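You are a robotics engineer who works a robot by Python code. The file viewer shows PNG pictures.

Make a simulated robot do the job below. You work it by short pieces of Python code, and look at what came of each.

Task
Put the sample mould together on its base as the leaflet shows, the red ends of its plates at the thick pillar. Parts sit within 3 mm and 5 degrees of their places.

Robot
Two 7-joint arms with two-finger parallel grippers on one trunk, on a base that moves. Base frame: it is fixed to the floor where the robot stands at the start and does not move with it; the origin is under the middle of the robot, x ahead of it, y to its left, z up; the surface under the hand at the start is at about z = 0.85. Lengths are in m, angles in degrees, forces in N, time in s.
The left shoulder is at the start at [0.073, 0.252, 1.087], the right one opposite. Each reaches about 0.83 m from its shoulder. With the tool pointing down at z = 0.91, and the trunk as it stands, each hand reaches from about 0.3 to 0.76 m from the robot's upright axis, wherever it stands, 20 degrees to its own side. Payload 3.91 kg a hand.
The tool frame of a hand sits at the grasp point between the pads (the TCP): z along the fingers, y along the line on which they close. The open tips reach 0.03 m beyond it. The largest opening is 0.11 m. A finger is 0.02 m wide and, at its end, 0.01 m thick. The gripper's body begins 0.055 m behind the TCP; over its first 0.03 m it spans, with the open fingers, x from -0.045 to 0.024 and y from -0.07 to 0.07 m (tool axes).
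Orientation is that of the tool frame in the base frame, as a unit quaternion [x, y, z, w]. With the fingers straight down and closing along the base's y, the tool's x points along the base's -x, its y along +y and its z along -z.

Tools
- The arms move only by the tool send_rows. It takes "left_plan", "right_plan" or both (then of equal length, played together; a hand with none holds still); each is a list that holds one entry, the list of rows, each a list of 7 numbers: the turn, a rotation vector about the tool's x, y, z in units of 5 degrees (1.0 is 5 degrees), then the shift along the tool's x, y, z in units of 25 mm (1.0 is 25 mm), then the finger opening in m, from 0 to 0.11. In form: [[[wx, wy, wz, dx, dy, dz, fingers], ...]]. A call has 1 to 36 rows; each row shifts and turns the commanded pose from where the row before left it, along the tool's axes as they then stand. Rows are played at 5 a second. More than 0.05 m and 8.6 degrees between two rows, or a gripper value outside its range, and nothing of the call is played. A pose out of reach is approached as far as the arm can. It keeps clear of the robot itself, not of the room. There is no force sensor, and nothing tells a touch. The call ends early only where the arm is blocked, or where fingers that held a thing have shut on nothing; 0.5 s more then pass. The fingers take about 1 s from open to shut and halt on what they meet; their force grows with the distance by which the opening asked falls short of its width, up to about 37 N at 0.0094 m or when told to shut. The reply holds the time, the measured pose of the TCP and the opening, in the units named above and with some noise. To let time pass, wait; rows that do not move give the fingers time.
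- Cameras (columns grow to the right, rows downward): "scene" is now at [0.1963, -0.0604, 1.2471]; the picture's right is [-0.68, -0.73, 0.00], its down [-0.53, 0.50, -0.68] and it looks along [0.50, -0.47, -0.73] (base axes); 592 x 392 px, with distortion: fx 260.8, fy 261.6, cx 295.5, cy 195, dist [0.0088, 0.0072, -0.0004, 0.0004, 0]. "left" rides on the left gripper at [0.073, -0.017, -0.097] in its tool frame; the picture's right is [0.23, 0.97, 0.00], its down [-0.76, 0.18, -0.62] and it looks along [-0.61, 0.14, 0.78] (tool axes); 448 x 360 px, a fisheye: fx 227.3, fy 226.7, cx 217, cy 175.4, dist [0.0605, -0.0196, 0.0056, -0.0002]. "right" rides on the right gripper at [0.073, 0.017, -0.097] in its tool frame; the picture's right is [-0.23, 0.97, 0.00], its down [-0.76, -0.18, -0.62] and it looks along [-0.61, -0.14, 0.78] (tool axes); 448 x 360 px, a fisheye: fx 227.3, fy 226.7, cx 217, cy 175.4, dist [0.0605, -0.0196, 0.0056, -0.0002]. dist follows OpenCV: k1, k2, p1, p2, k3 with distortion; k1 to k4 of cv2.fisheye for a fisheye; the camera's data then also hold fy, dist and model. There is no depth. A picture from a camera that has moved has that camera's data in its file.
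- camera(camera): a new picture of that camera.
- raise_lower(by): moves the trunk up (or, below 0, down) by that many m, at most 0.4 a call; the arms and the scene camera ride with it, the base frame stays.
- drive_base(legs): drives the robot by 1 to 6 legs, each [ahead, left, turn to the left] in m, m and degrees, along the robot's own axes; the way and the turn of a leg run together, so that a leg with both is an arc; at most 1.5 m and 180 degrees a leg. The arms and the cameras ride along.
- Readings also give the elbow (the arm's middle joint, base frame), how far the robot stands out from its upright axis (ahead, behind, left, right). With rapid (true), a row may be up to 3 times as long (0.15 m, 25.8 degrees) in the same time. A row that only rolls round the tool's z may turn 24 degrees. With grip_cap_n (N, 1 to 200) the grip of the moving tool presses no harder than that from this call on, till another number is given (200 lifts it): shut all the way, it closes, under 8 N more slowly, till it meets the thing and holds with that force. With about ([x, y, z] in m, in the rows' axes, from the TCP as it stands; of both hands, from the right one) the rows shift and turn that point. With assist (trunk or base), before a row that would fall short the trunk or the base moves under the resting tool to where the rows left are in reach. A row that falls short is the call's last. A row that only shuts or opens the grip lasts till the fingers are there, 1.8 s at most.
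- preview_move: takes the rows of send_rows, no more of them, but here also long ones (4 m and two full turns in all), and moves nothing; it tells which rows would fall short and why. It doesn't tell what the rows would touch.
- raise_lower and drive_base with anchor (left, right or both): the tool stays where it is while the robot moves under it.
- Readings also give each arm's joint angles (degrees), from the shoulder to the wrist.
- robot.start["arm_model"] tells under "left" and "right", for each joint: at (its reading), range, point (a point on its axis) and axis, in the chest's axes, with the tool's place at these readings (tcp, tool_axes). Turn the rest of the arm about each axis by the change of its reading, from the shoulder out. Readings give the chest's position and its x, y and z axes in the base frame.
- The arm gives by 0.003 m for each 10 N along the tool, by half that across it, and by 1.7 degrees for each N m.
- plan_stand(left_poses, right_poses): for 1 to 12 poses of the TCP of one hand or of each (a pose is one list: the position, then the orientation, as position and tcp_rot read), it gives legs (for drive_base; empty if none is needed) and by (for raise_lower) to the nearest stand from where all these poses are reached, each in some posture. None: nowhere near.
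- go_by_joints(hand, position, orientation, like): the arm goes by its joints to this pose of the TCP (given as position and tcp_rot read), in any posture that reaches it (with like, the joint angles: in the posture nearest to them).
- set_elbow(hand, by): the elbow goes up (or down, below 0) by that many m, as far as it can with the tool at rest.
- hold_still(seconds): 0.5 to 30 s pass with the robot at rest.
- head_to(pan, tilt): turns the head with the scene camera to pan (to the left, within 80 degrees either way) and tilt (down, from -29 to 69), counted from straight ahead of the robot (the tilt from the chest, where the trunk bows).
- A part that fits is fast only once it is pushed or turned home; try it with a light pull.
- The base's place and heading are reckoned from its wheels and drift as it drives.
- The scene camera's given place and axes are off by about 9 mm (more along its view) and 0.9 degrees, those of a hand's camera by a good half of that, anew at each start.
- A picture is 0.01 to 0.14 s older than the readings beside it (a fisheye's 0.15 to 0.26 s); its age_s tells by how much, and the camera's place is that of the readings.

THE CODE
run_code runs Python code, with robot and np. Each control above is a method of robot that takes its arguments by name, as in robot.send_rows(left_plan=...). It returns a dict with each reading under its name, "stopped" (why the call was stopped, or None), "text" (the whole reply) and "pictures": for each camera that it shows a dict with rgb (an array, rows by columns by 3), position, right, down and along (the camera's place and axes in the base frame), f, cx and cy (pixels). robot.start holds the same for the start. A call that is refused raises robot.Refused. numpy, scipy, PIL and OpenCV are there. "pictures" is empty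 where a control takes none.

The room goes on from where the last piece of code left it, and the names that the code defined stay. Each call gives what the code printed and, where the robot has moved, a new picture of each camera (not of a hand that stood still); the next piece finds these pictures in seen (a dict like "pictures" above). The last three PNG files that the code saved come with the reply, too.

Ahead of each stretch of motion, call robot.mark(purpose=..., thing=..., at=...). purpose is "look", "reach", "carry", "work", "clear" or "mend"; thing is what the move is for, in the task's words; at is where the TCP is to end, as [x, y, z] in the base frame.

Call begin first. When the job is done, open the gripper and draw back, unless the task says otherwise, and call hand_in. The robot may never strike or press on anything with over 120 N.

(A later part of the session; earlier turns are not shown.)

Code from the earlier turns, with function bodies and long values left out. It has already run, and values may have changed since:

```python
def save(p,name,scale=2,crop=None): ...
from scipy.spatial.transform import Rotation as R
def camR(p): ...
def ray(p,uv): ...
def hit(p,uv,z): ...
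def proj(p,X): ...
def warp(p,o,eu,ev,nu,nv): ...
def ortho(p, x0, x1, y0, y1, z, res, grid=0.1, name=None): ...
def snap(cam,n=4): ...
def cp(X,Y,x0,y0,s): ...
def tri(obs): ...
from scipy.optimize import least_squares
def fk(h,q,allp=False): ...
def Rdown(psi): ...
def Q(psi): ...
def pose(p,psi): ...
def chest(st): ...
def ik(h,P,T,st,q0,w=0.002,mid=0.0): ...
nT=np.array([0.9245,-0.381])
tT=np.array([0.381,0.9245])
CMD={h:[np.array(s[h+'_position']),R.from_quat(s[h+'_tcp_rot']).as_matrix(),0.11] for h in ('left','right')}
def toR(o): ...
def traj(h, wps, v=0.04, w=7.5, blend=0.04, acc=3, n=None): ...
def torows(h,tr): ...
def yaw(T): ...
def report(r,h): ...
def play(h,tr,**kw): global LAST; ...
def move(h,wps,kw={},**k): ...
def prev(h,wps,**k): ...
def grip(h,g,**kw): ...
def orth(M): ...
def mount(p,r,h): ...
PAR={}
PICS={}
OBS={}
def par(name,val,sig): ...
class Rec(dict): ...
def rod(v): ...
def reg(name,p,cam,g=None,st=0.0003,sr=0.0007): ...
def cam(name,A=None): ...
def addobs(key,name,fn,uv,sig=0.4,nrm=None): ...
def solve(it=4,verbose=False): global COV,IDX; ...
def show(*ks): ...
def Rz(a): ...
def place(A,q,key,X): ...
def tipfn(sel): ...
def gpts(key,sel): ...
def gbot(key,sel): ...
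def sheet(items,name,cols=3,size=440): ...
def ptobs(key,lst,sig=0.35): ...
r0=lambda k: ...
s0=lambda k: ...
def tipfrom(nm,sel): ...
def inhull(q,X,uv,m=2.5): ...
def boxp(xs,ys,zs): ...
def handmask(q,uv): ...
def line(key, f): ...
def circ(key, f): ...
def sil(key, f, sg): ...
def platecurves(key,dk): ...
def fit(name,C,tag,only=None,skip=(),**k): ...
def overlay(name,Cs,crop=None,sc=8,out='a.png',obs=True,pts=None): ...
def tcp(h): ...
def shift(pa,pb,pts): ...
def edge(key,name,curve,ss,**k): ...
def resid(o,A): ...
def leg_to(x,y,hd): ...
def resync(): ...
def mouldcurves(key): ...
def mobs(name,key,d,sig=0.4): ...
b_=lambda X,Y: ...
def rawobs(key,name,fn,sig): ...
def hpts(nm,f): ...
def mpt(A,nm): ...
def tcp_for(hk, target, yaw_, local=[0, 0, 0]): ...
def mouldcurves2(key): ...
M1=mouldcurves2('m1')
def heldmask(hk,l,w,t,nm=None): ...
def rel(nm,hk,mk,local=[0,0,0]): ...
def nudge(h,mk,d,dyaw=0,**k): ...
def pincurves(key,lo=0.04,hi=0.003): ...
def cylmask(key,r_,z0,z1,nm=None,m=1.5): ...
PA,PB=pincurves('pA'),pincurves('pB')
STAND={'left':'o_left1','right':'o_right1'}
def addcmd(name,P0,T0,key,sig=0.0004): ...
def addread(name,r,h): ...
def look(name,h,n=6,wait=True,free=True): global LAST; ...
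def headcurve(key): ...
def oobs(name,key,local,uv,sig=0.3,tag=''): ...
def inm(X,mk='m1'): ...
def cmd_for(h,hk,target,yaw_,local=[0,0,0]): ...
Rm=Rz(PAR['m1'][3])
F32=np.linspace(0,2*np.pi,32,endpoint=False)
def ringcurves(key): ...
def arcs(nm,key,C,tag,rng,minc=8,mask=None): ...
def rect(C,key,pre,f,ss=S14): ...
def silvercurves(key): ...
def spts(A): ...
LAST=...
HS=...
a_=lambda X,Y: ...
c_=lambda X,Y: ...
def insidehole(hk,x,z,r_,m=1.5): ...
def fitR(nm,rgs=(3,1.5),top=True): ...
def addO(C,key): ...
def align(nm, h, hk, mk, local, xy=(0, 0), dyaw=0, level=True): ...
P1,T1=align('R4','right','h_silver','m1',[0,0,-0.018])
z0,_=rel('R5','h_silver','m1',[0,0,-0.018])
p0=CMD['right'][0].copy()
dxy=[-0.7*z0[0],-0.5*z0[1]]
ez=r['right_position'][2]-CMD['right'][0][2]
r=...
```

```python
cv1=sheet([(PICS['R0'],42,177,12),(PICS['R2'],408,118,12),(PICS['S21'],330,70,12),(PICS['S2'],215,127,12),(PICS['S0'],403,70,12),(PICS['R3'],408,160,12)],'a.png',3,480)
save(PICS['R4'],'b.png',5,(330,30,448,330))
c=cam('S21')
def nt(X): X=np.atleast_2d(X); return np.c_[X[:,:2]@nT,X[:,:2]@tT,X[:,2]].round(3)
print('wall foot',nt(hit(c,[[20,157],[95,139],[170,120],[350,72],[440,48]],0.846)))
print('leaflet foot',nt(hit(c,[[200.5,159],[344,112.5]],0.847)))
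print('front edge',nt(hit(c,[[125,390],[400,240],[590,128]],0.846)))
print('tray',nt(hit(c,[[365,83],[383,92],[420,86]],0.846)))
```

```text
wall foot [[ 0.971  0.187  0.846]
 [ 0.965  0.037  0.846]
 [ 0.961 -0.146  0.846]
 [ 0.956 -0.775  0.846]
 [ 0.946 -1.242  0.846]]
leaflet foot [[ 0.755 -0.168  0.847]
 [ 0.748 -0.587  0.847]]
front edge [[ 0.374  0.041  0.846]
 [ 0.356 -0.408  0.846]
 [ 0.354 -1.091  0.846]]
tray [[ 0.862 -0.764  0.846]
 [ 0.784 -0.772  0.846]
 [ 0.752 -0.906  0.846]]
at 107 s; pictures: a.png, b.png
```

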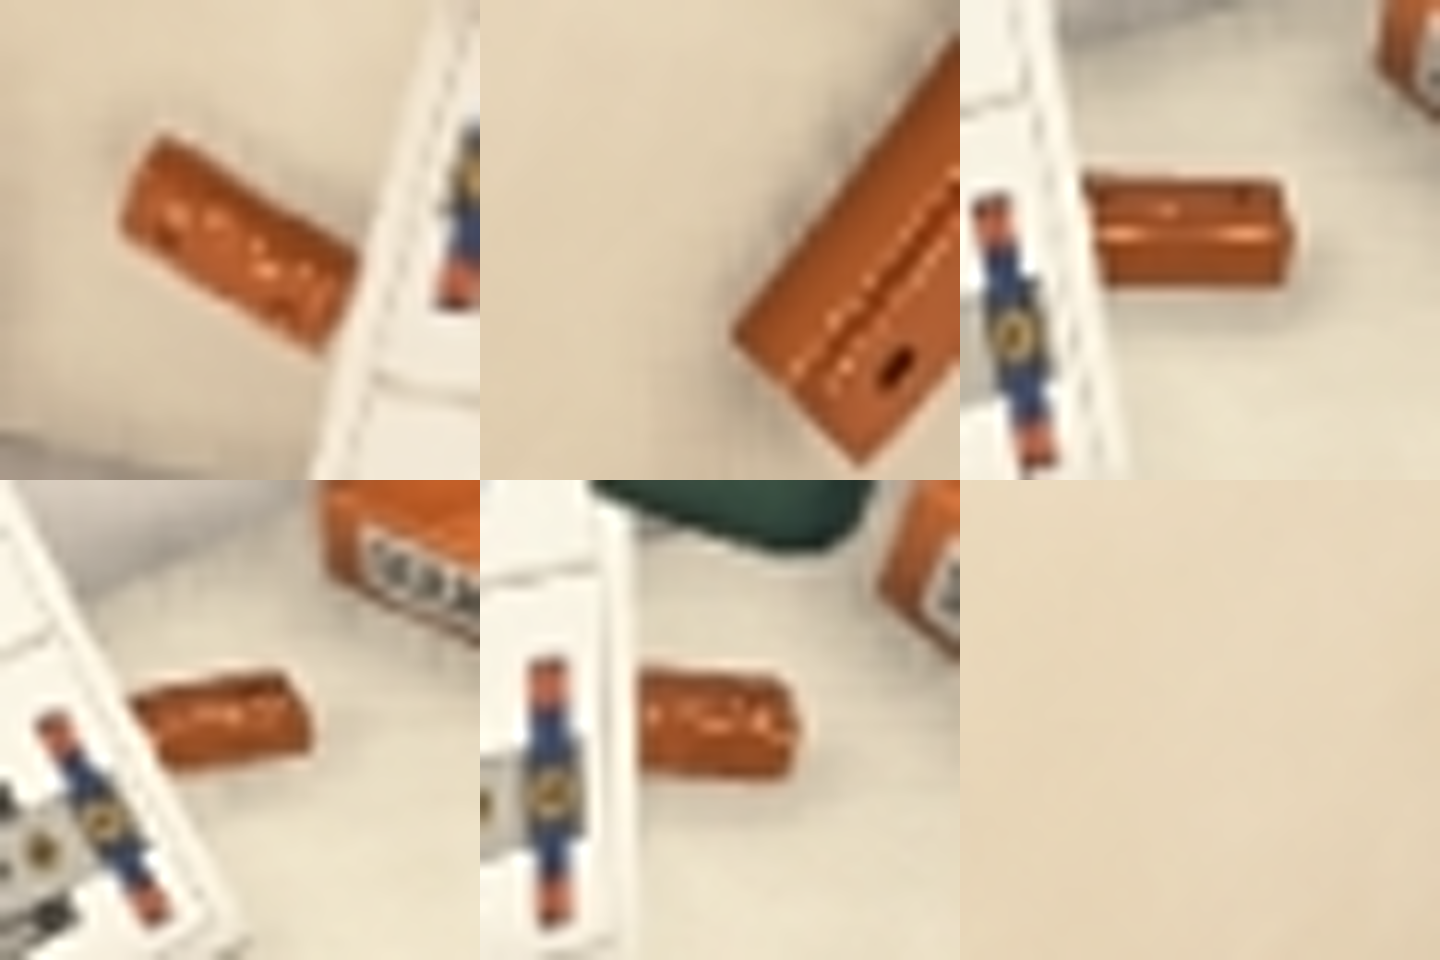

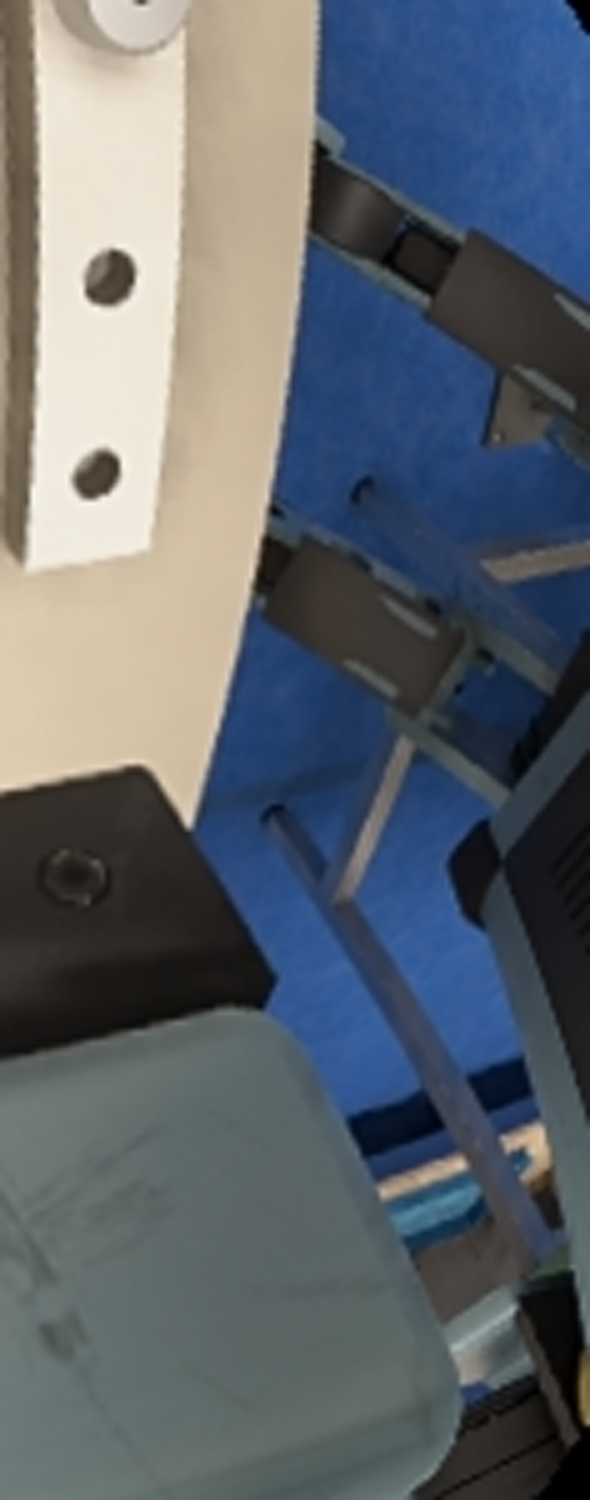

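```python
q=cam('R6'); c=cam('S25'); c_=lambda X,Y:cp(X,Y,190,100,8)
def W(X): return np.atleast_2d(X)@q['T'].T+q['P']
def fitp(f,x0,uvs): 
    so=least_squares(lambda v:(proj(c,W(f(v)))-uvs).ravel(),x0); return so.x.round(4),np.abs(so.fun).max().round(2)
print('body',fitp(lambda v:[[v[0],v[2],-0.055],[v[1],v[2],-0.055]],[-0.04,0.02,0.06],[c_(595,428),c_(797,355)]))
print('blue top',fitp(lambda v:[[v[0],v[1],v[2]],[v[0],-v[1],v[2]]],[-0.04,0.06,-0.1],[c_(583,205),c_(480,145)]))
print('box',fitp(lambda v:[[v[0],v[1],v[2]],[v[0],-v[1],v[2]],[v[0],v[1],v[3]]],[-0.06,0.02,-0.12,-0.08],[c_(395,185),c_(338,125),c_(420,333)]))
h1,e=tri([(cam('R2'),cv1(897,368)),(cam('S21'),cv1(1244,196)),(cam('R0'),cv1(168,238))]); print('insert right hole',h1,nt(h1),e)
h2=hit(cam('R0'),cv1(284,308),h1[2]); print(h2,nt(h2),np.linalg.norm(h2-h1),np.degrees(np.arctan2(*(h2-h1)[[1,0]])))
e1=hit(cam('R2'),[cv1(730,335),cv1(955,35)],0.8455); print(e1,np.degrees(np.arctan2(*(e1[1]-e1[0])[[1,0]])))
lf,e=tri([(cam('R2'),cp(1247,257,0,0,3)),(cam('S21'),[344,112.5]),(cam('R0'),cp(240,524,0,0,3))]); print('leaflet corner',lf,nt(lf),e)
print('desk feet',nt(hit(cam('R4'),[[402,128],[384,193]],0)))
d=ray(cam('R4'),cp(450,865,330,30,5))[0]; o=cam('R4')['position']
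for t in (0.3,0.35,0.4,0.45,0.5): X=o+t*d; print((Rz(np.radians(48))@(X-[0.0365,-0.025,0])).round(3))
d=ray(cam('S0'),[400,212])[0]; o=cam('S0')['position']
for t in (0.08,0.12,0.16,0.2): print((o+t*d).round(3))
save(PICS['S22'],'a.png',6,(330,0,560,200)); save(PICS['S5'],'b.png',6,(250,0,440,215))
```

```text
body (array([-0.0251,  0.0201,  0.0575]), np.float64(0.14))
blue top (array([-0.0102,  0.0182, -0.0747]), np.float64(1.91))
box (array([-0.0435,  0.0134, -0.0893, -0.0556]), np.float64(0.48))
insert right hole [ 0.5108 -0.9529  0.8664] [[ 0.835 -0.686  0.866]] [array([-0.3, -0.1]), array([-0.3, -0.3]), array([-0.2, -0.2])]
[ 0.5403 -0.9325  0.8664] [[ 0.855 -0.656  0.866]] 0.03584208839952286 34.719121943849906
[[ 0.4961 -0.9547  0.8455]
 [ 0.5406 -0.9221  0.8455]] 36.178681958107674
leaflet corner [ 0.4691 -0.8272  0.8478] [[ 0.749 -0.586  0.848]] [array([-1.2, -0.2]), array([-0.4, -0.4]), array([-0.2,  0.1])]
desk feet [[-0.459  0.405  0.   ]
 [-0.455  0.987  0.   ]]
[0.37  0.023 0.959]
[0.328 0.039 0.937]
[0.286 0.055 0.915]
[0.244 0.07  0.893]
[0.202 0.086 0.871]
[ 0.204 -0.122  1.19 ]
[ 0.211 -0.149  1.161]
[ 0.218 -0.176  1.133]
[ 0.225 -0.203  1.104]
at 107 s; pictures: a.png, b.png
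```

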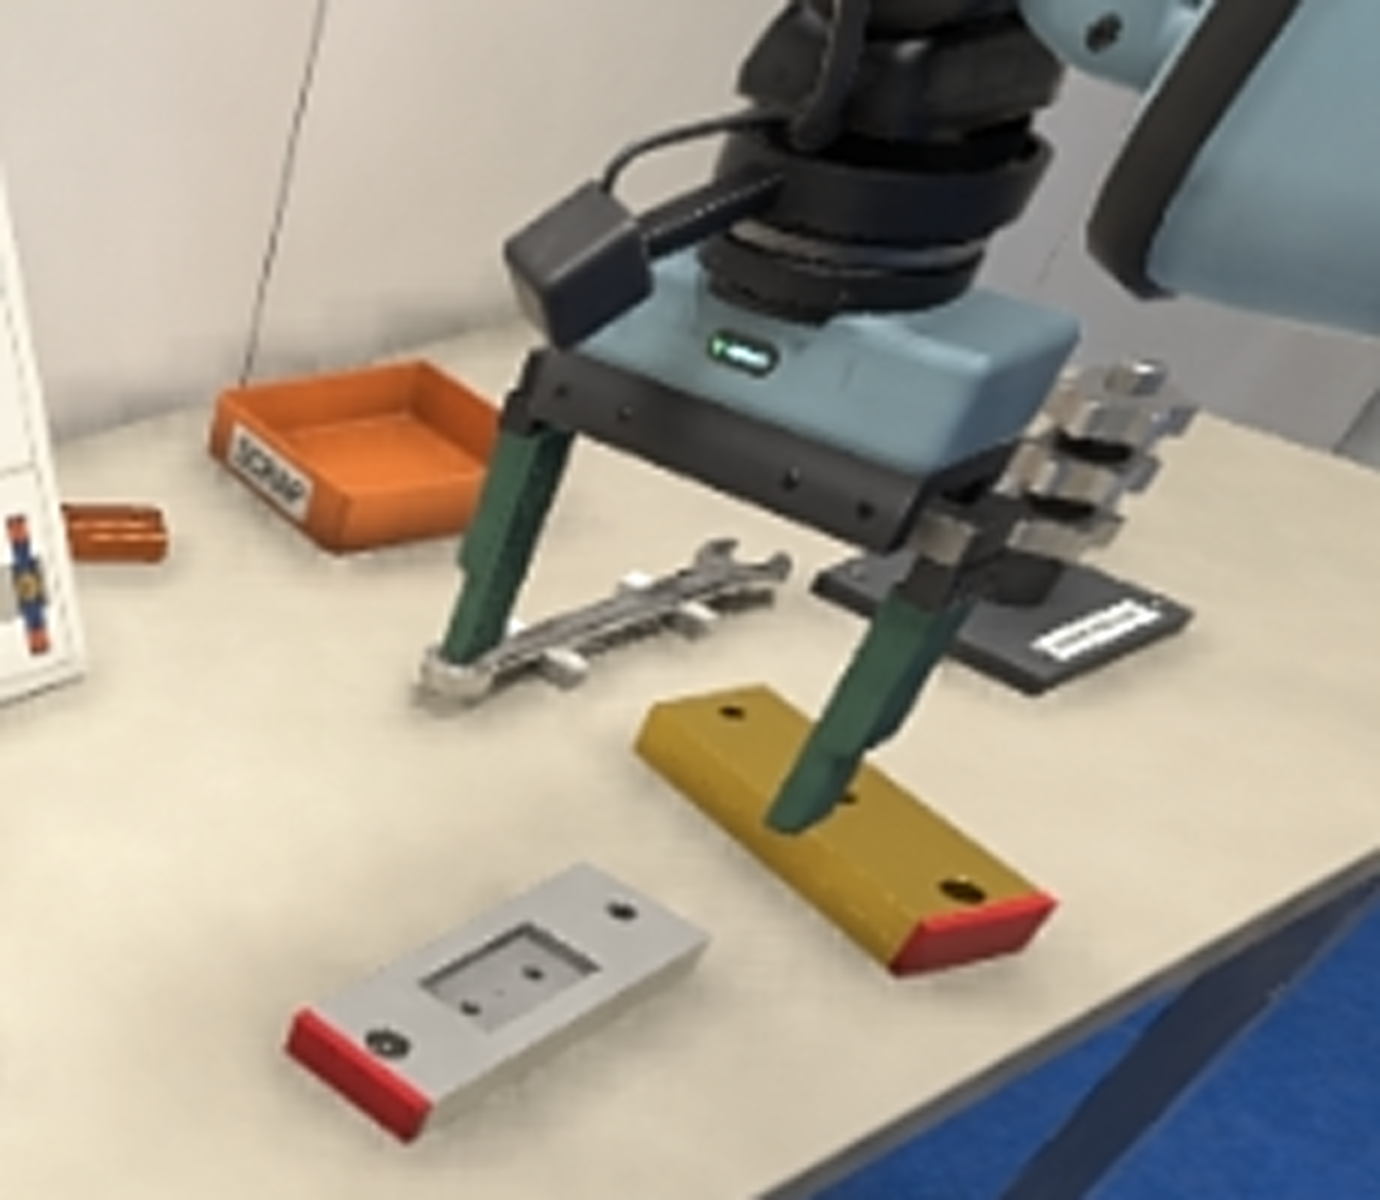

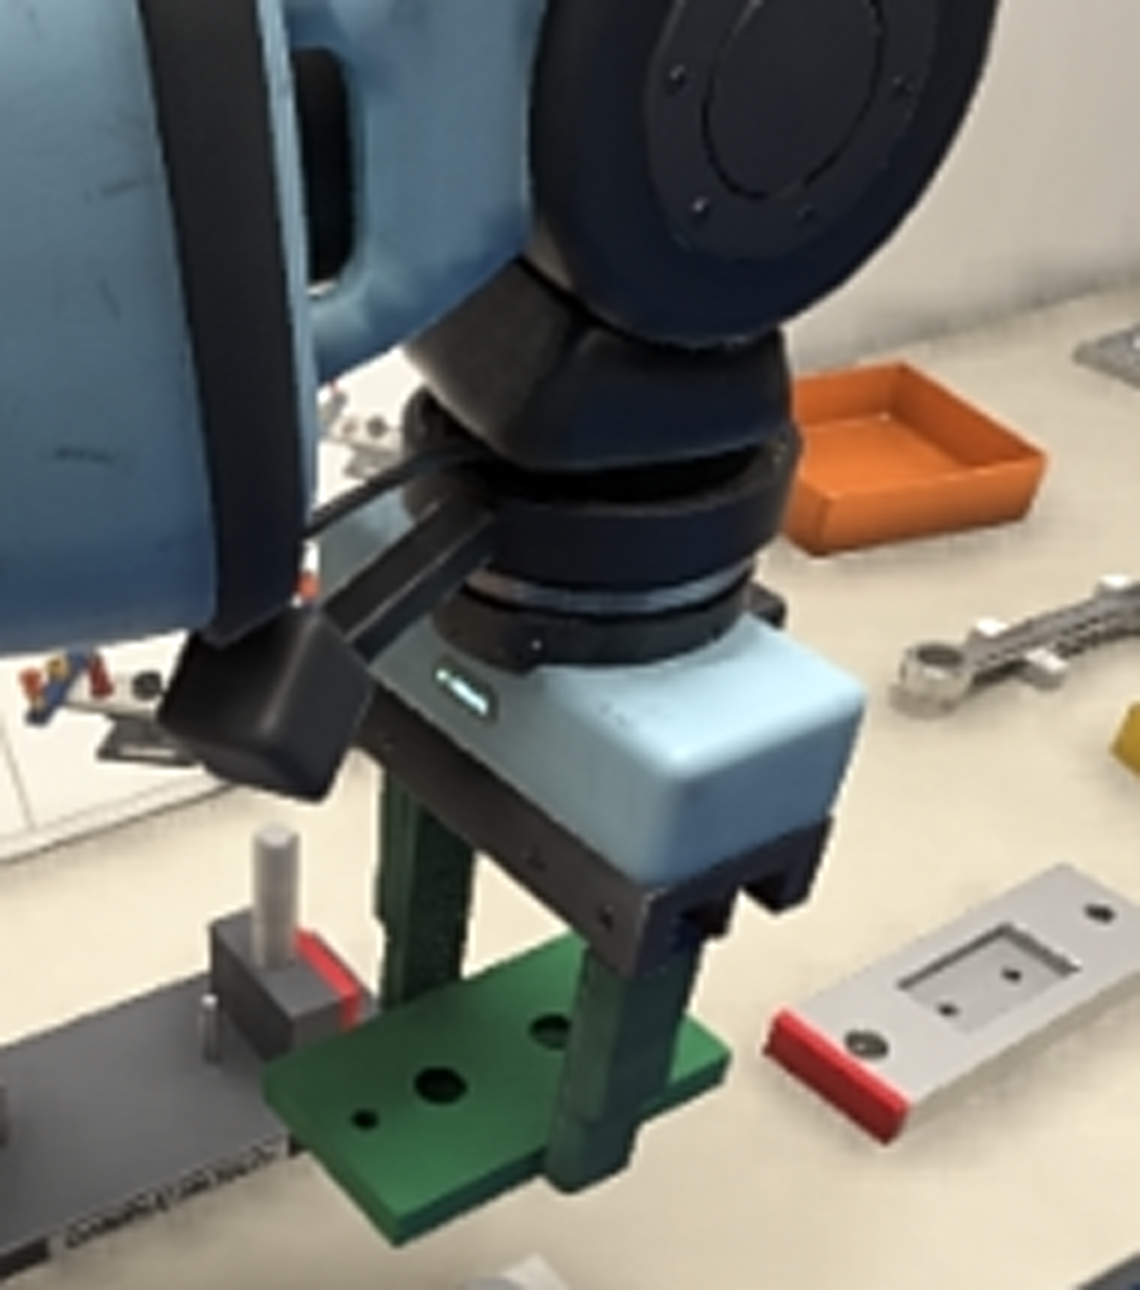

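```python
cv1=sheet([(PICS['R4'],368,165,6),(PICS['R5'],368,175,6),(PICS['R6'],368,190,6)],'a.png',3,480)
ic=(h1+h2)/2
for P in ([[ic[0],ic[1],0.885]],):
    print(robot.plan_stand(right_poses=[pose(P[0],35.5),pose([0.4466,-0.47,0.95],67)])['text'])
```

```text
legs: [[0.3, -0.075, 0.0], [0.0, 0.0, 30.0]]
by: 0.0
at 107 s; pictures: scene, a.png
```

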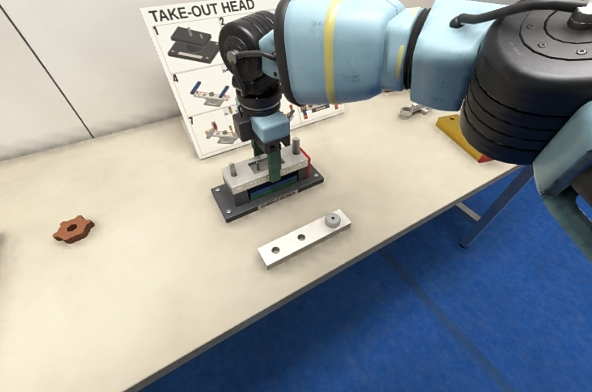

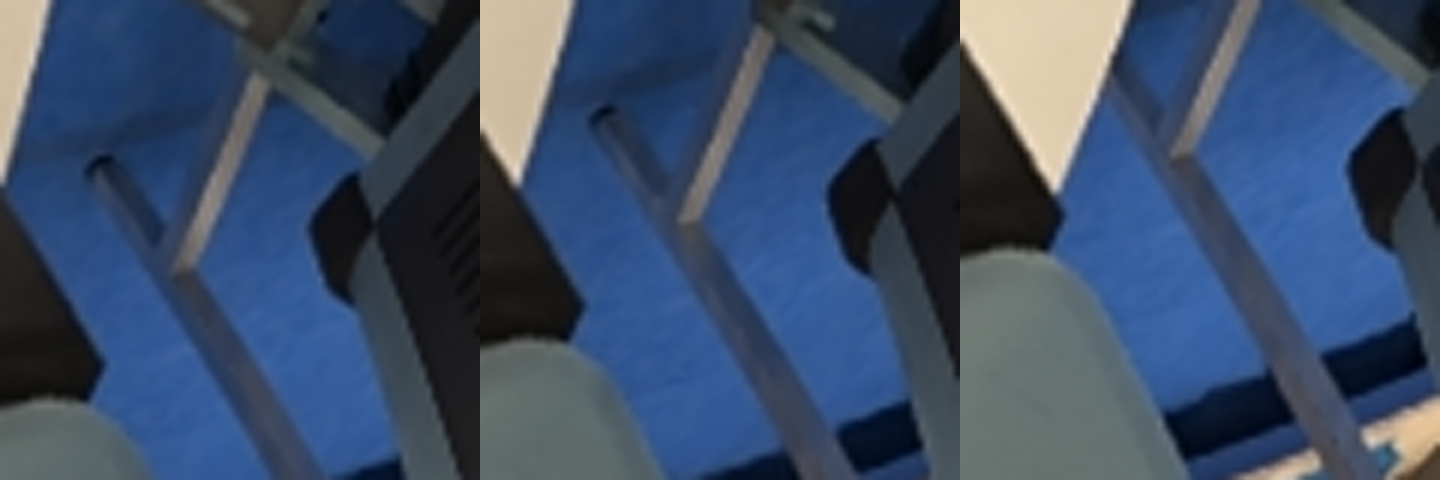

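```python
torob=lambda X:(Rz(np.radians(48))@(X-[0.0365,-0.025,0])).round(3)
for pts in ([(306,226),(826,193),(1346,164)],[(377,222),(896,189),(1420,160)],[(354,306),(871,277),(1390,252)]):
    X,e=tri([(cam(n),cv1(*a)) for n,a in zip(('R4','R5','R6'),pts)]); print(torob(X),e)
yh=hit(cam('S21'),proj(cam('S21'),[[0.7-997*0.0006,-0.55-528*0.0006,0.862],[0.7-818*0.0006,-0.55-662*0.0006,0.862]]),0.8455+0.028); yc=yh.mean(0); print(yh,np.linalg.norm(yh[0]-yh[1]),np.degrees(np.arctan2(*(yh[0]-yh[1])[[1,0]])),nt(yc))
mc=PAR['m1'][:3]; bu=PAR['bush1']
RP=[([0.36,-0.62,1.03],70),([0.42,-0.9,1.0],40),([ic[0],ic[1],0.96],35.5),([ic[0],ic[1],0.888],35.5),([0.40,-0.85,0.99],45),([0.38,-0.65,0.99],60),([mc[0],mc[1],0.99],67),([mc[0],mc[1],0.948],67),([0.33,-0.7,1.02],105),([yc[0],yc[1],1.0],144),([yc[0],yc[1],0.89],144),([0.33,-0.7,1.0],195),([mc[0],mc[1],1.0],247),([mc[0],mc[1],0.957],247),([bu[0],bu[1],0.9],247)]
for n,t,hd,dz in [(0.10,-0.37,-2,0),(0.13,-0.36,-12,0),(0.12,-0.42,-5,0)]:
    xy=n*nT+t*tT; st=(xy[0],xy[1],hd,dz); print(st)
    q=LAST['right_joint angles']
    for P,psi in RP:
        q,e,mg,el=ik('right',P,Rdown(psi),st,q,mid=0.01); print(np.round(P,3),psi,q.round(0),round(e,4),round(mg),el.round(2))
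    print('left',ik('left',[mc[0],mc[1],0.99],Rdown(-40),st,[128,10,-87,70,96,-94,15],mid=0.01))
```

```text
[0.008 0.16  0.766] [array([ 0.4, -0.1]), array([-0.5, -0.1]), array([0. , 0.2])]
[-0.013  0.138  0.783] [array([ 0.3, -0.1]), array([-0.2, -0.1]), array([-0.1,  0.2])]
[-0.008  0.171  0.805] [array([0.1, 0.2]), array([-0.3, -0.1]), array([ 0.3, -0.1])]
[[ 0.1039 -0.8467  0.8735]
 [ 0.2081 -0.9247  0.8735]] 0.13014098119515044 143.18135079265048 [[ 0.482 -0.759  0.874]]
(np.float64(-0.04852000000000001), np.float64(-0.38016500000000003), -2, 0)
[ 0.36 -0.62  1.03] 70 [ 163.   50. -115.  122.  -63.   85.  172.] 0.0002 0 [ 0.19 -0.88  1.23]
[ 0.42 -0.9   1.  ] 40 [ 150.   74. -109.   91.  -82.   99.  155.] 0.0 16 [ 0.12 -0.95  1.14]
[ 0.526 -0.943  0.96 ] 35.5 [ 138.   54. -111.   55.  -78.   91.  141.] 0.0 24 [ 0.22 -0.89  1.14]
[ 0.526 -0.943  0.888] 35.5 [ 131.   55. -111.   56.  -78.   82.  142.] 0.0 30 [ 0.22 -0.9   1.11]
[ 0.4  -0.85  0.99] 45 [ 148.   75. -106.  103.  -81.   98.  160.] 0.0 12 [ 0.11 -0.95  1.13]
[ 0.38 -0.65  0.99] 60 [ 170.   48. -134.  119.  -64.   74.  172.] 0.005 0 [ 0.18 -0.87  1.25]
[ 0.447 -0.47   0.99 ] 67 [ 161.   15. -127.   98.  -51.   66.  172.] 0.0001 0 [ 0.28 -0.71  1.29]
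[ 0.447 -0.47   0.948] 67 [ 160.   12. -132.   99.  -51.   59.  172.] 0.0001 0 [ 0.29 -0.69  1.28]
[ 0.33 -0.7   1.02] 105 [ 150.   69. -100.  127.  -70.   98.  132.] 0.0 17 [ 0.14 -0.94  1.16]
[ 0.156 -0.886  1.   ] 144 [107. 124. -60. 134. -72.  97.  47.] 0.0 10 [-0.15 -0.92  1.14]
[ 0.156 -0.886  0.89 ] 144 [105. 124. -83. 138. -89.  80.  48.] 0.0 6 [-0.15 -0.92  1.13]
[ 0.33 -0.7   1.  ] 195 [145.  70. -97. 128. -73.  97.  42.] 0.0 16 [ 0.14 -0.94  1.14]
[ 0.447 -0.47   1.   ] 247 [138.  24. -95.  97. -74.  90.   4.] 0.0 25 [ 0.32 -0.75  1.18]
[ 0.447 -0.47   0.957] 247 [134.  24. -97.  99. -78.  87.   5.] 0.0 28 [ 0.32 -0.75  1.16]
[ 0.287 -0.462  0.9  ] 247 [ 131.   26. -100.  132.  -86.   80.   35.] 0.0 12 [ 0.32 -0.76  1.14]
left (array([134.8425,  -0.6422, -92.3589,  76.2995, 104.34  , -90.9484,  38.7719]), np.float64(6.951786983799776e-06), np.float64(22.357781352340496), array([ 0.3585, -0.1746,  1.1675]))
(np.float64(-0.016975000000000004), np.float64(-0.38235), -12, 0)
[ 0.36 -0.62  1.03] 70 [ 155.   40. -105.  119.  -64.   85.  172.] 0.0001 0 [ 0.19 -0.88  1.24]
[ 0.42 -0.9   1.  ] 40 [ 148.   61. -111.   89.  -77.   93.  155.] 0.0 17 [ 0.12 -0.95  1.16]
[ 0.526 -0.943  0.96 ] 35.5 [ 136.   41. -110.   52.  -75.   89.  141.] 0.0 26 [ 0.22 -0.89  1.15]
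[ 0.526 -0.943  0.888] 35.5 [ 129.   42. -111.   53.  -76.   82.  141.] 0.0 31 [ 0.22 -0.9   1.12]
[ 0.4  -0.85  0.99] 45 [ 148.   62. -109.  101.  -77.   92.  160.] 0.0 12 [ 0.11 -0.95  1.16]
[ 0.38 -0.65  0.99] 60 [ 164.   37. -126.  117.  -62.   71.  172.] 0.0002 0 [ 0.18 -0.87  1.27]
[ 0.447 -0.47   0.99 ] 67 [ 162.    3. -124.   94.  -46.   65.  168.] 0.0001 4 [ 0.27 -0.69  1.29]
[ 0.447 -0.47   0.948] 67 [ 160.    1. -128.   95.  -47.   58.  168.] 0.0001 4 [ 0.27 -0.68  1.28]
[ 0.33 -0.7   1.02] 105 [ 149.   56. -100.  125.  -69.   93.  131.] 0.0 19 [ 0.13 -0.94  1.18]
[ 0.156 -0.886  1.   ] 144 [103. 110. -54. 135. -72.  99.  52.] 0.0 9 [-0.14 -0.94  1.13]
[ 0.156 -0.886  0.89 ] 144 [ 96. 112. -73. 138. -88.  79.  52.] 0.0 6 [-0.14 -0.94  1.14]
[ 0.33 -0.7   1.  ] 195 [141.  57. -93. 126. -73.  95.  42.] 0.0 18 [ 0.14 -0.94  1.16]
[ 0.447 -0.47   1.   ] 247 [137.  12. -92.  93. -74.  90.   2.] 0.0 25 [ 0.31 -0.75  1.18]
[ 0.447 -0.47   0.957] 247 [133.  12. -95.  95. -78.  87.   3.] 0.0 28 [ 0.32 -0.75  1.16]
[ 0.287 -0.462  0.9  ] 247 [131.  15. -98. 128. -85.  80.  33.] 0.0 16 [ 0.31 -0.77  1.14]
left (array([135.3168,  14.8386, -91.719 ,  96.1309, 104.2739, -90.5412,  53.1502]), np.float64(6.501687377371098e-06), np.float64(24.458804684822496), array([ 0.4347, -0.1618,  1.1697]))
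(np.float64(-0.04908), np.float64(-0.43400999999999995), -5, 0)
[ 0.36 -0.62  1.03] 70 [ 168.   34. -122.  117.  -56.   73.  172.] 0.0001 0 [ 0.2  -0.87  1.29]
[ 0.42 -0.9   1.  ] 40 [ 151.   65. -112.   95.  -77.   94.  163.] 0.0 9 [ 0.13 -0.99  1.16]
[ 0.526 -0.943  0.96 ] 35.5 [ 140.   48. -115.   61.  -74.   87.  149.] 0.0 23 [ 0.22 -0.94  1.16]
[ 0.526 -0.943  0.888] 35.5 [ 135.   48. -120.   63.  -72.   78.  150.] 0.0 22 [ 0.22 -0.94  1.13]
[ 0.4  -0.85  0.99] 45 [ 149.   66. -110.  106.  -77.   93.  168.] 0.0001 4 [ 0.13 -0.99  1.16]
[ 0.38 -0.65  0.99] 60 [ 170.   32. -135.  115.  -55.   65.  172.] 0.0089 0 [ 0.2  -0.87  1.3 ]
[ 0.447 -0.47   0.99 ] 67 [ 161.    2. -127.   88.  -43.   65.  170.] 0.0001 2 [ 0.27 -0.7   1.29]
[ 0.447 -0.47   0.948] 67 [ 159.   -0. -130.   90.  -44.   59.  170.] 0.0001 2 [ 0.28 -0.69  1.28]
[ 0.33 -0.7   1.02] 105 [149.  56. -99. 126. -69.  93. 139.] 0.0 18 [ 0.17 -0.96  1.18]
[ 0.156 -0.886  1.   ] 144 [105. 115. -54. 142. -69.  98.  62.] 0.0 2 [-0.13 -0.99  1.14]
[ 0.156 -0.886  0.89 ] 144 [ 97. 115. -74. 144. -88.  78.  61.] 0.0081 0 [-0.12 -0.99  1.14]
[ 0.33 -0.7   1.  ] 195 [141.  56. -93. 127. -73.  94.  51.] 0.0 17 [ 0.18 -0.97  1.16]
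[ 0.447 -0.47   1.   ] 247 [137.  11. -93.  88. -74.  91.   4.] 0.0 24 [ 0.32 -0.75  1.18]
[ 0.447 -0.47   0.957] 247 [133.  11. -96.  90. -78.  87.   5.] 0.0 28 [ 0.33 -0.75  1.16]
[ 0.287 -0.462  0.9  ] 247 [131.  13. -98. 122. -85.  80.  36.] 0.0 22 [ 0.33 -0.76  1.14]
left (array([135.1607,  13.0467, -92.6124,  89.8973, 104.0908, -90.7308,  41.6215]), np.float64(4.740724340892432e-06), np.float64(24.26922343346091), array([ 0.3733, -0.1705,  1.1688]))
at 107 s; pictures: none, as the robot has not moved
```

```python
p0=CMD['right'][0].copy()
robot.mark(purpose="clear",thing="silver plate",at=list(p0+[0,0,0.08]))
r=grip('right',0.072)
wp=[(p0+[0,0,0.085],None,0.078),([0.083,-0.615,1.02],94.5,0.082)]
if prev('right',wp,v=0.04,blend=0.03):
    robot.mark(purpose="reach",thing="copper insert",at=[ic[0],ic[1],0.889])
    r=move('right',wp,v=0.04,blend=0.03)
    xy=0.155*nT-0.316*tT; lg=leg_to(xy[0],xy[1],-17); print(lg)
    LAST=robot.drive_base(legs=[lg]); print(LAST['stopped'])
    LAST=robot.head_to(pan=-22,tilt=45)
    LAST=robot.hold_still(seconds=0.5); print(LAST['text']); resync()
    for h in ('left','right'): STAND[h]='o_%s2'%h; par(STAND[h],np.zeros(6),[0.001]*3+[0.003]*3)
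    look('R7','right',wait=False); look('S26','scene',wait=False)
    save(PICS['S26'],'a.png',2.5); save(PICS['R7'],'b.png',3)
```

```text
right t 107.6 stop None pos [0.4442, -0.4705, 0.9336] err mm [-2.4 -1.   1. ] rot err [-0.06 -0.08 -0.21] psi 67.0 grip 0.072
   q [134.9, 0.1, -110.3, 57.4, -67.0, 81.2, 118.1] elbow [0.1396, -0.4685, 1.1585] base [0.0365, -0.025, -48.0] chest [0.0754, -0.0653, 1.0967]
14 every row is in reach
right t 110.8 stop None pos [0.0811, -0.6137, 1.0208] err mm [-1.9  1.3  0.8] rot err [-0.24 -0.09 -0.2 ] psi 94.3 grip 0.0818
   q [152.5, 65.1, -108.0, 107.3, -74.4, 96.5, 78.8] elbow [-0.2177, -0.548, 1.1672] base [0.0365, -0.025, -48.0] chest [0.075, -0.0643, 1.0974]
[0.16581174437031626, -0.28589263389148944, 31.0]
None
time: 115.7
left_position: [0.5019, 0.0706, 1.0305]
left_tcp_rot: [-0.067, 0.998, -0.001, -0.001]
left_grip_width: 0.0528
left_joint angles: [119.8, 98.4, -65.1, 110.4, 99.0, -112.5, 38.6]
left_elbow: [0.2443, 0.1915, 1.1004]
right_position: [0.3655, -0.8388, 1.0219]
right_tcp_rot: [0.887, -0.461, 0.0, 0.0]
right_grip_width: 0.0818
right_joint angles: [152.5, 64.9, -108.0, 107.1, -74.4, 96.7, 78.9]
right_elbow: [0.0763, -0.9387, 1.1693]
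trunk travel left (down, up): [-0.351, 0.164]
robot x, y, heading: [0.0243, -0.356, -17.1]
stands out: [0.539, 0.306, 0.645, 0.614]
chest position: [0.079, -0.3699, 1.0965]
chest axes: [[0.8222, -0.2517, -0.5105], [0.2926, 0.9562, -0.0001], [0.4881, -0.1493, 0.8599]]
head pan, tilt: [-22.1, 44.9]
R7 read [ 0.3655 -0.8388  1.0219] minus cmd [0. 0. 0.] grip 0.0818
at 116 s; pictures: scene, right, left, a.png, b.png
```

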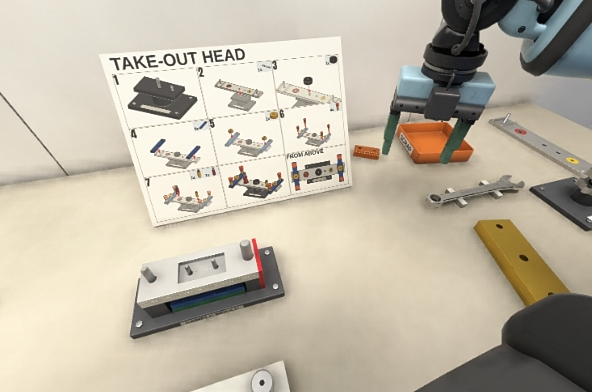

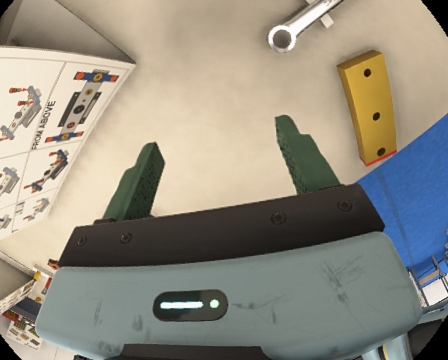

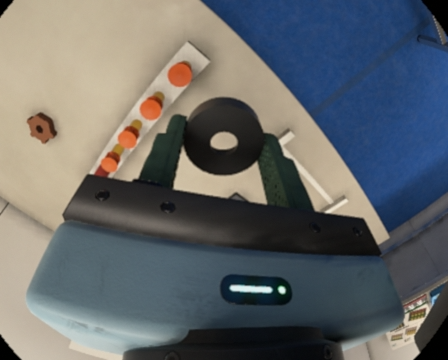

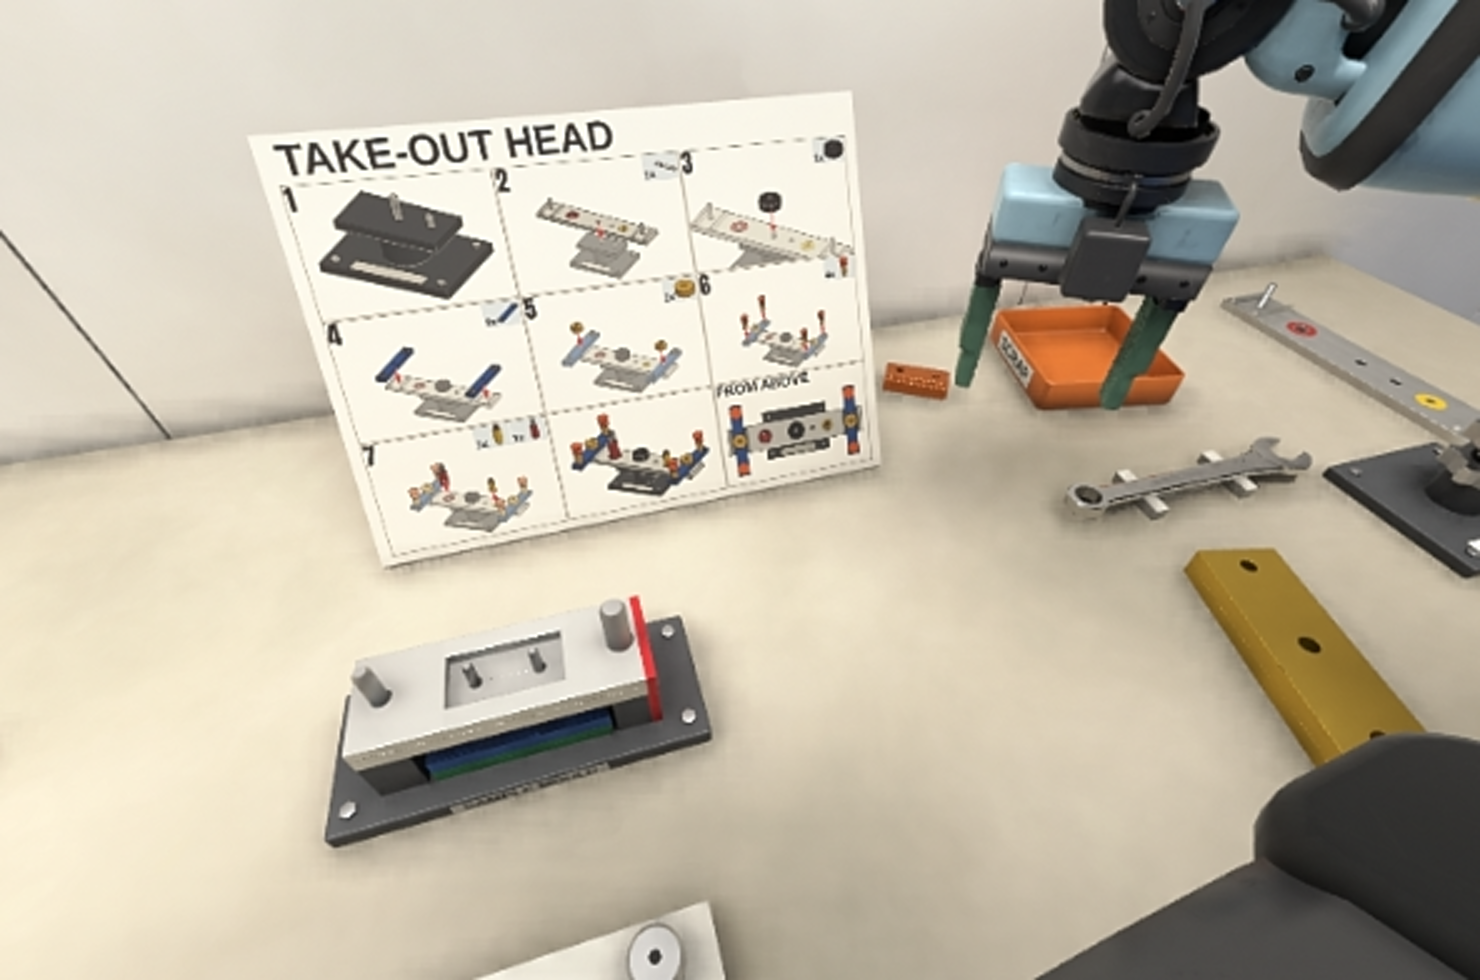

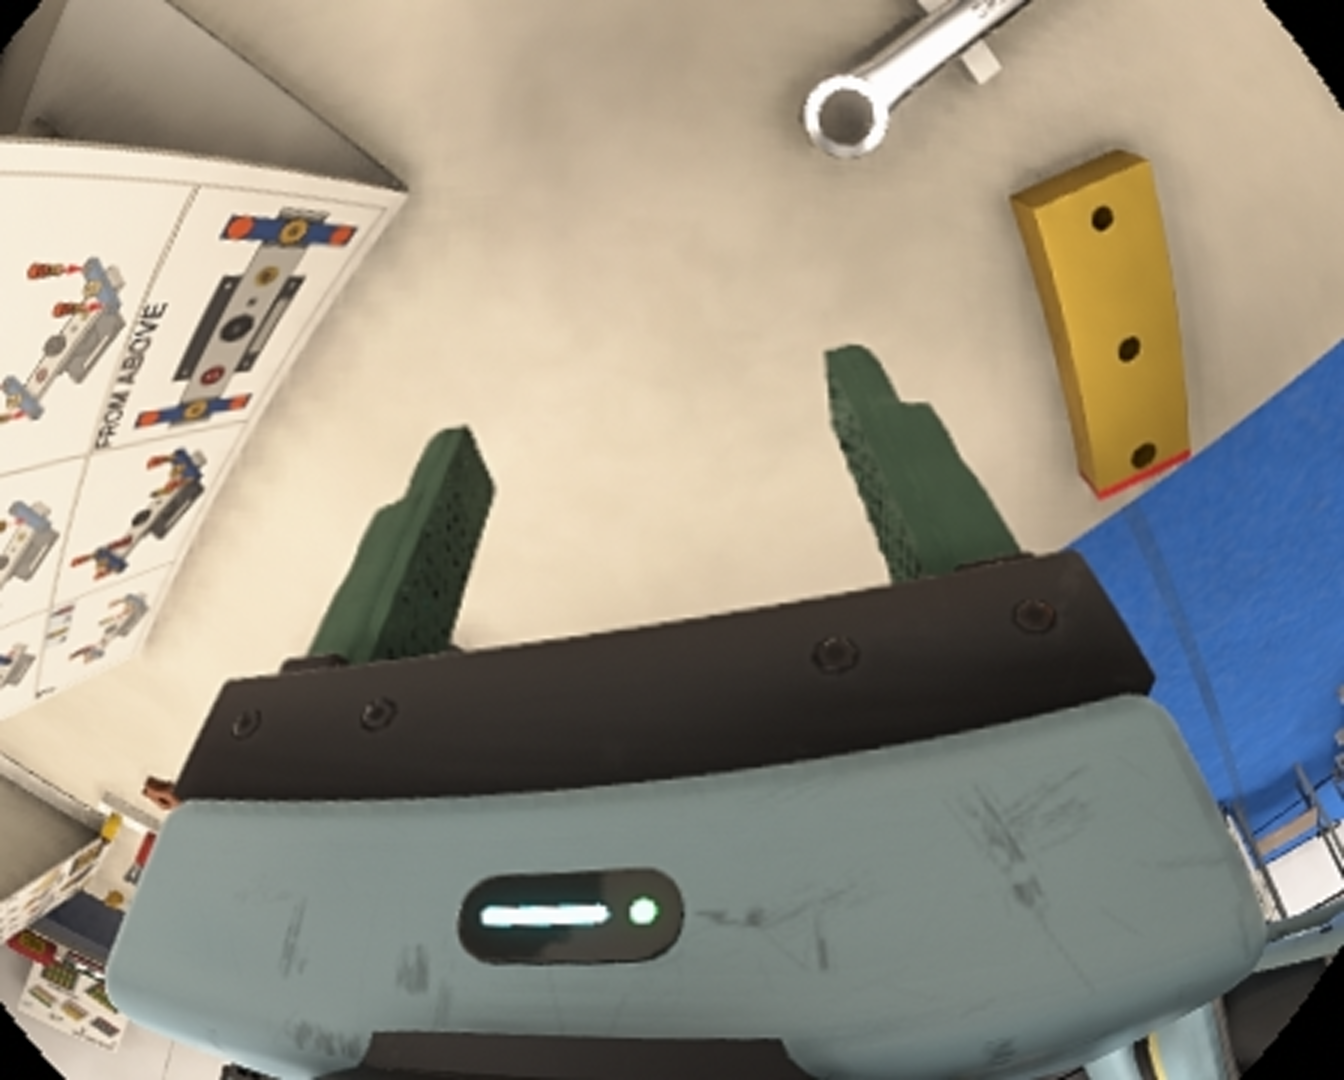

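```python
save(PICS['S26'],'a.png',8,(125,230,292,345))
cv1=sheet([(PICS['S26'],345,135,12),(PICS['S26'],330,165,12),(PICS['S26'],320,20,12),(PICS['R7'],115,45,12),(PICS['S26'],480,212,12),(PICS['S26'],505,240,12)],'b.png',3,480)
save(PICS['R7'],'c.png',9,(325,42,410,175))
```

```text
at 116 s; pictures: a.png, b.png, c.png
```

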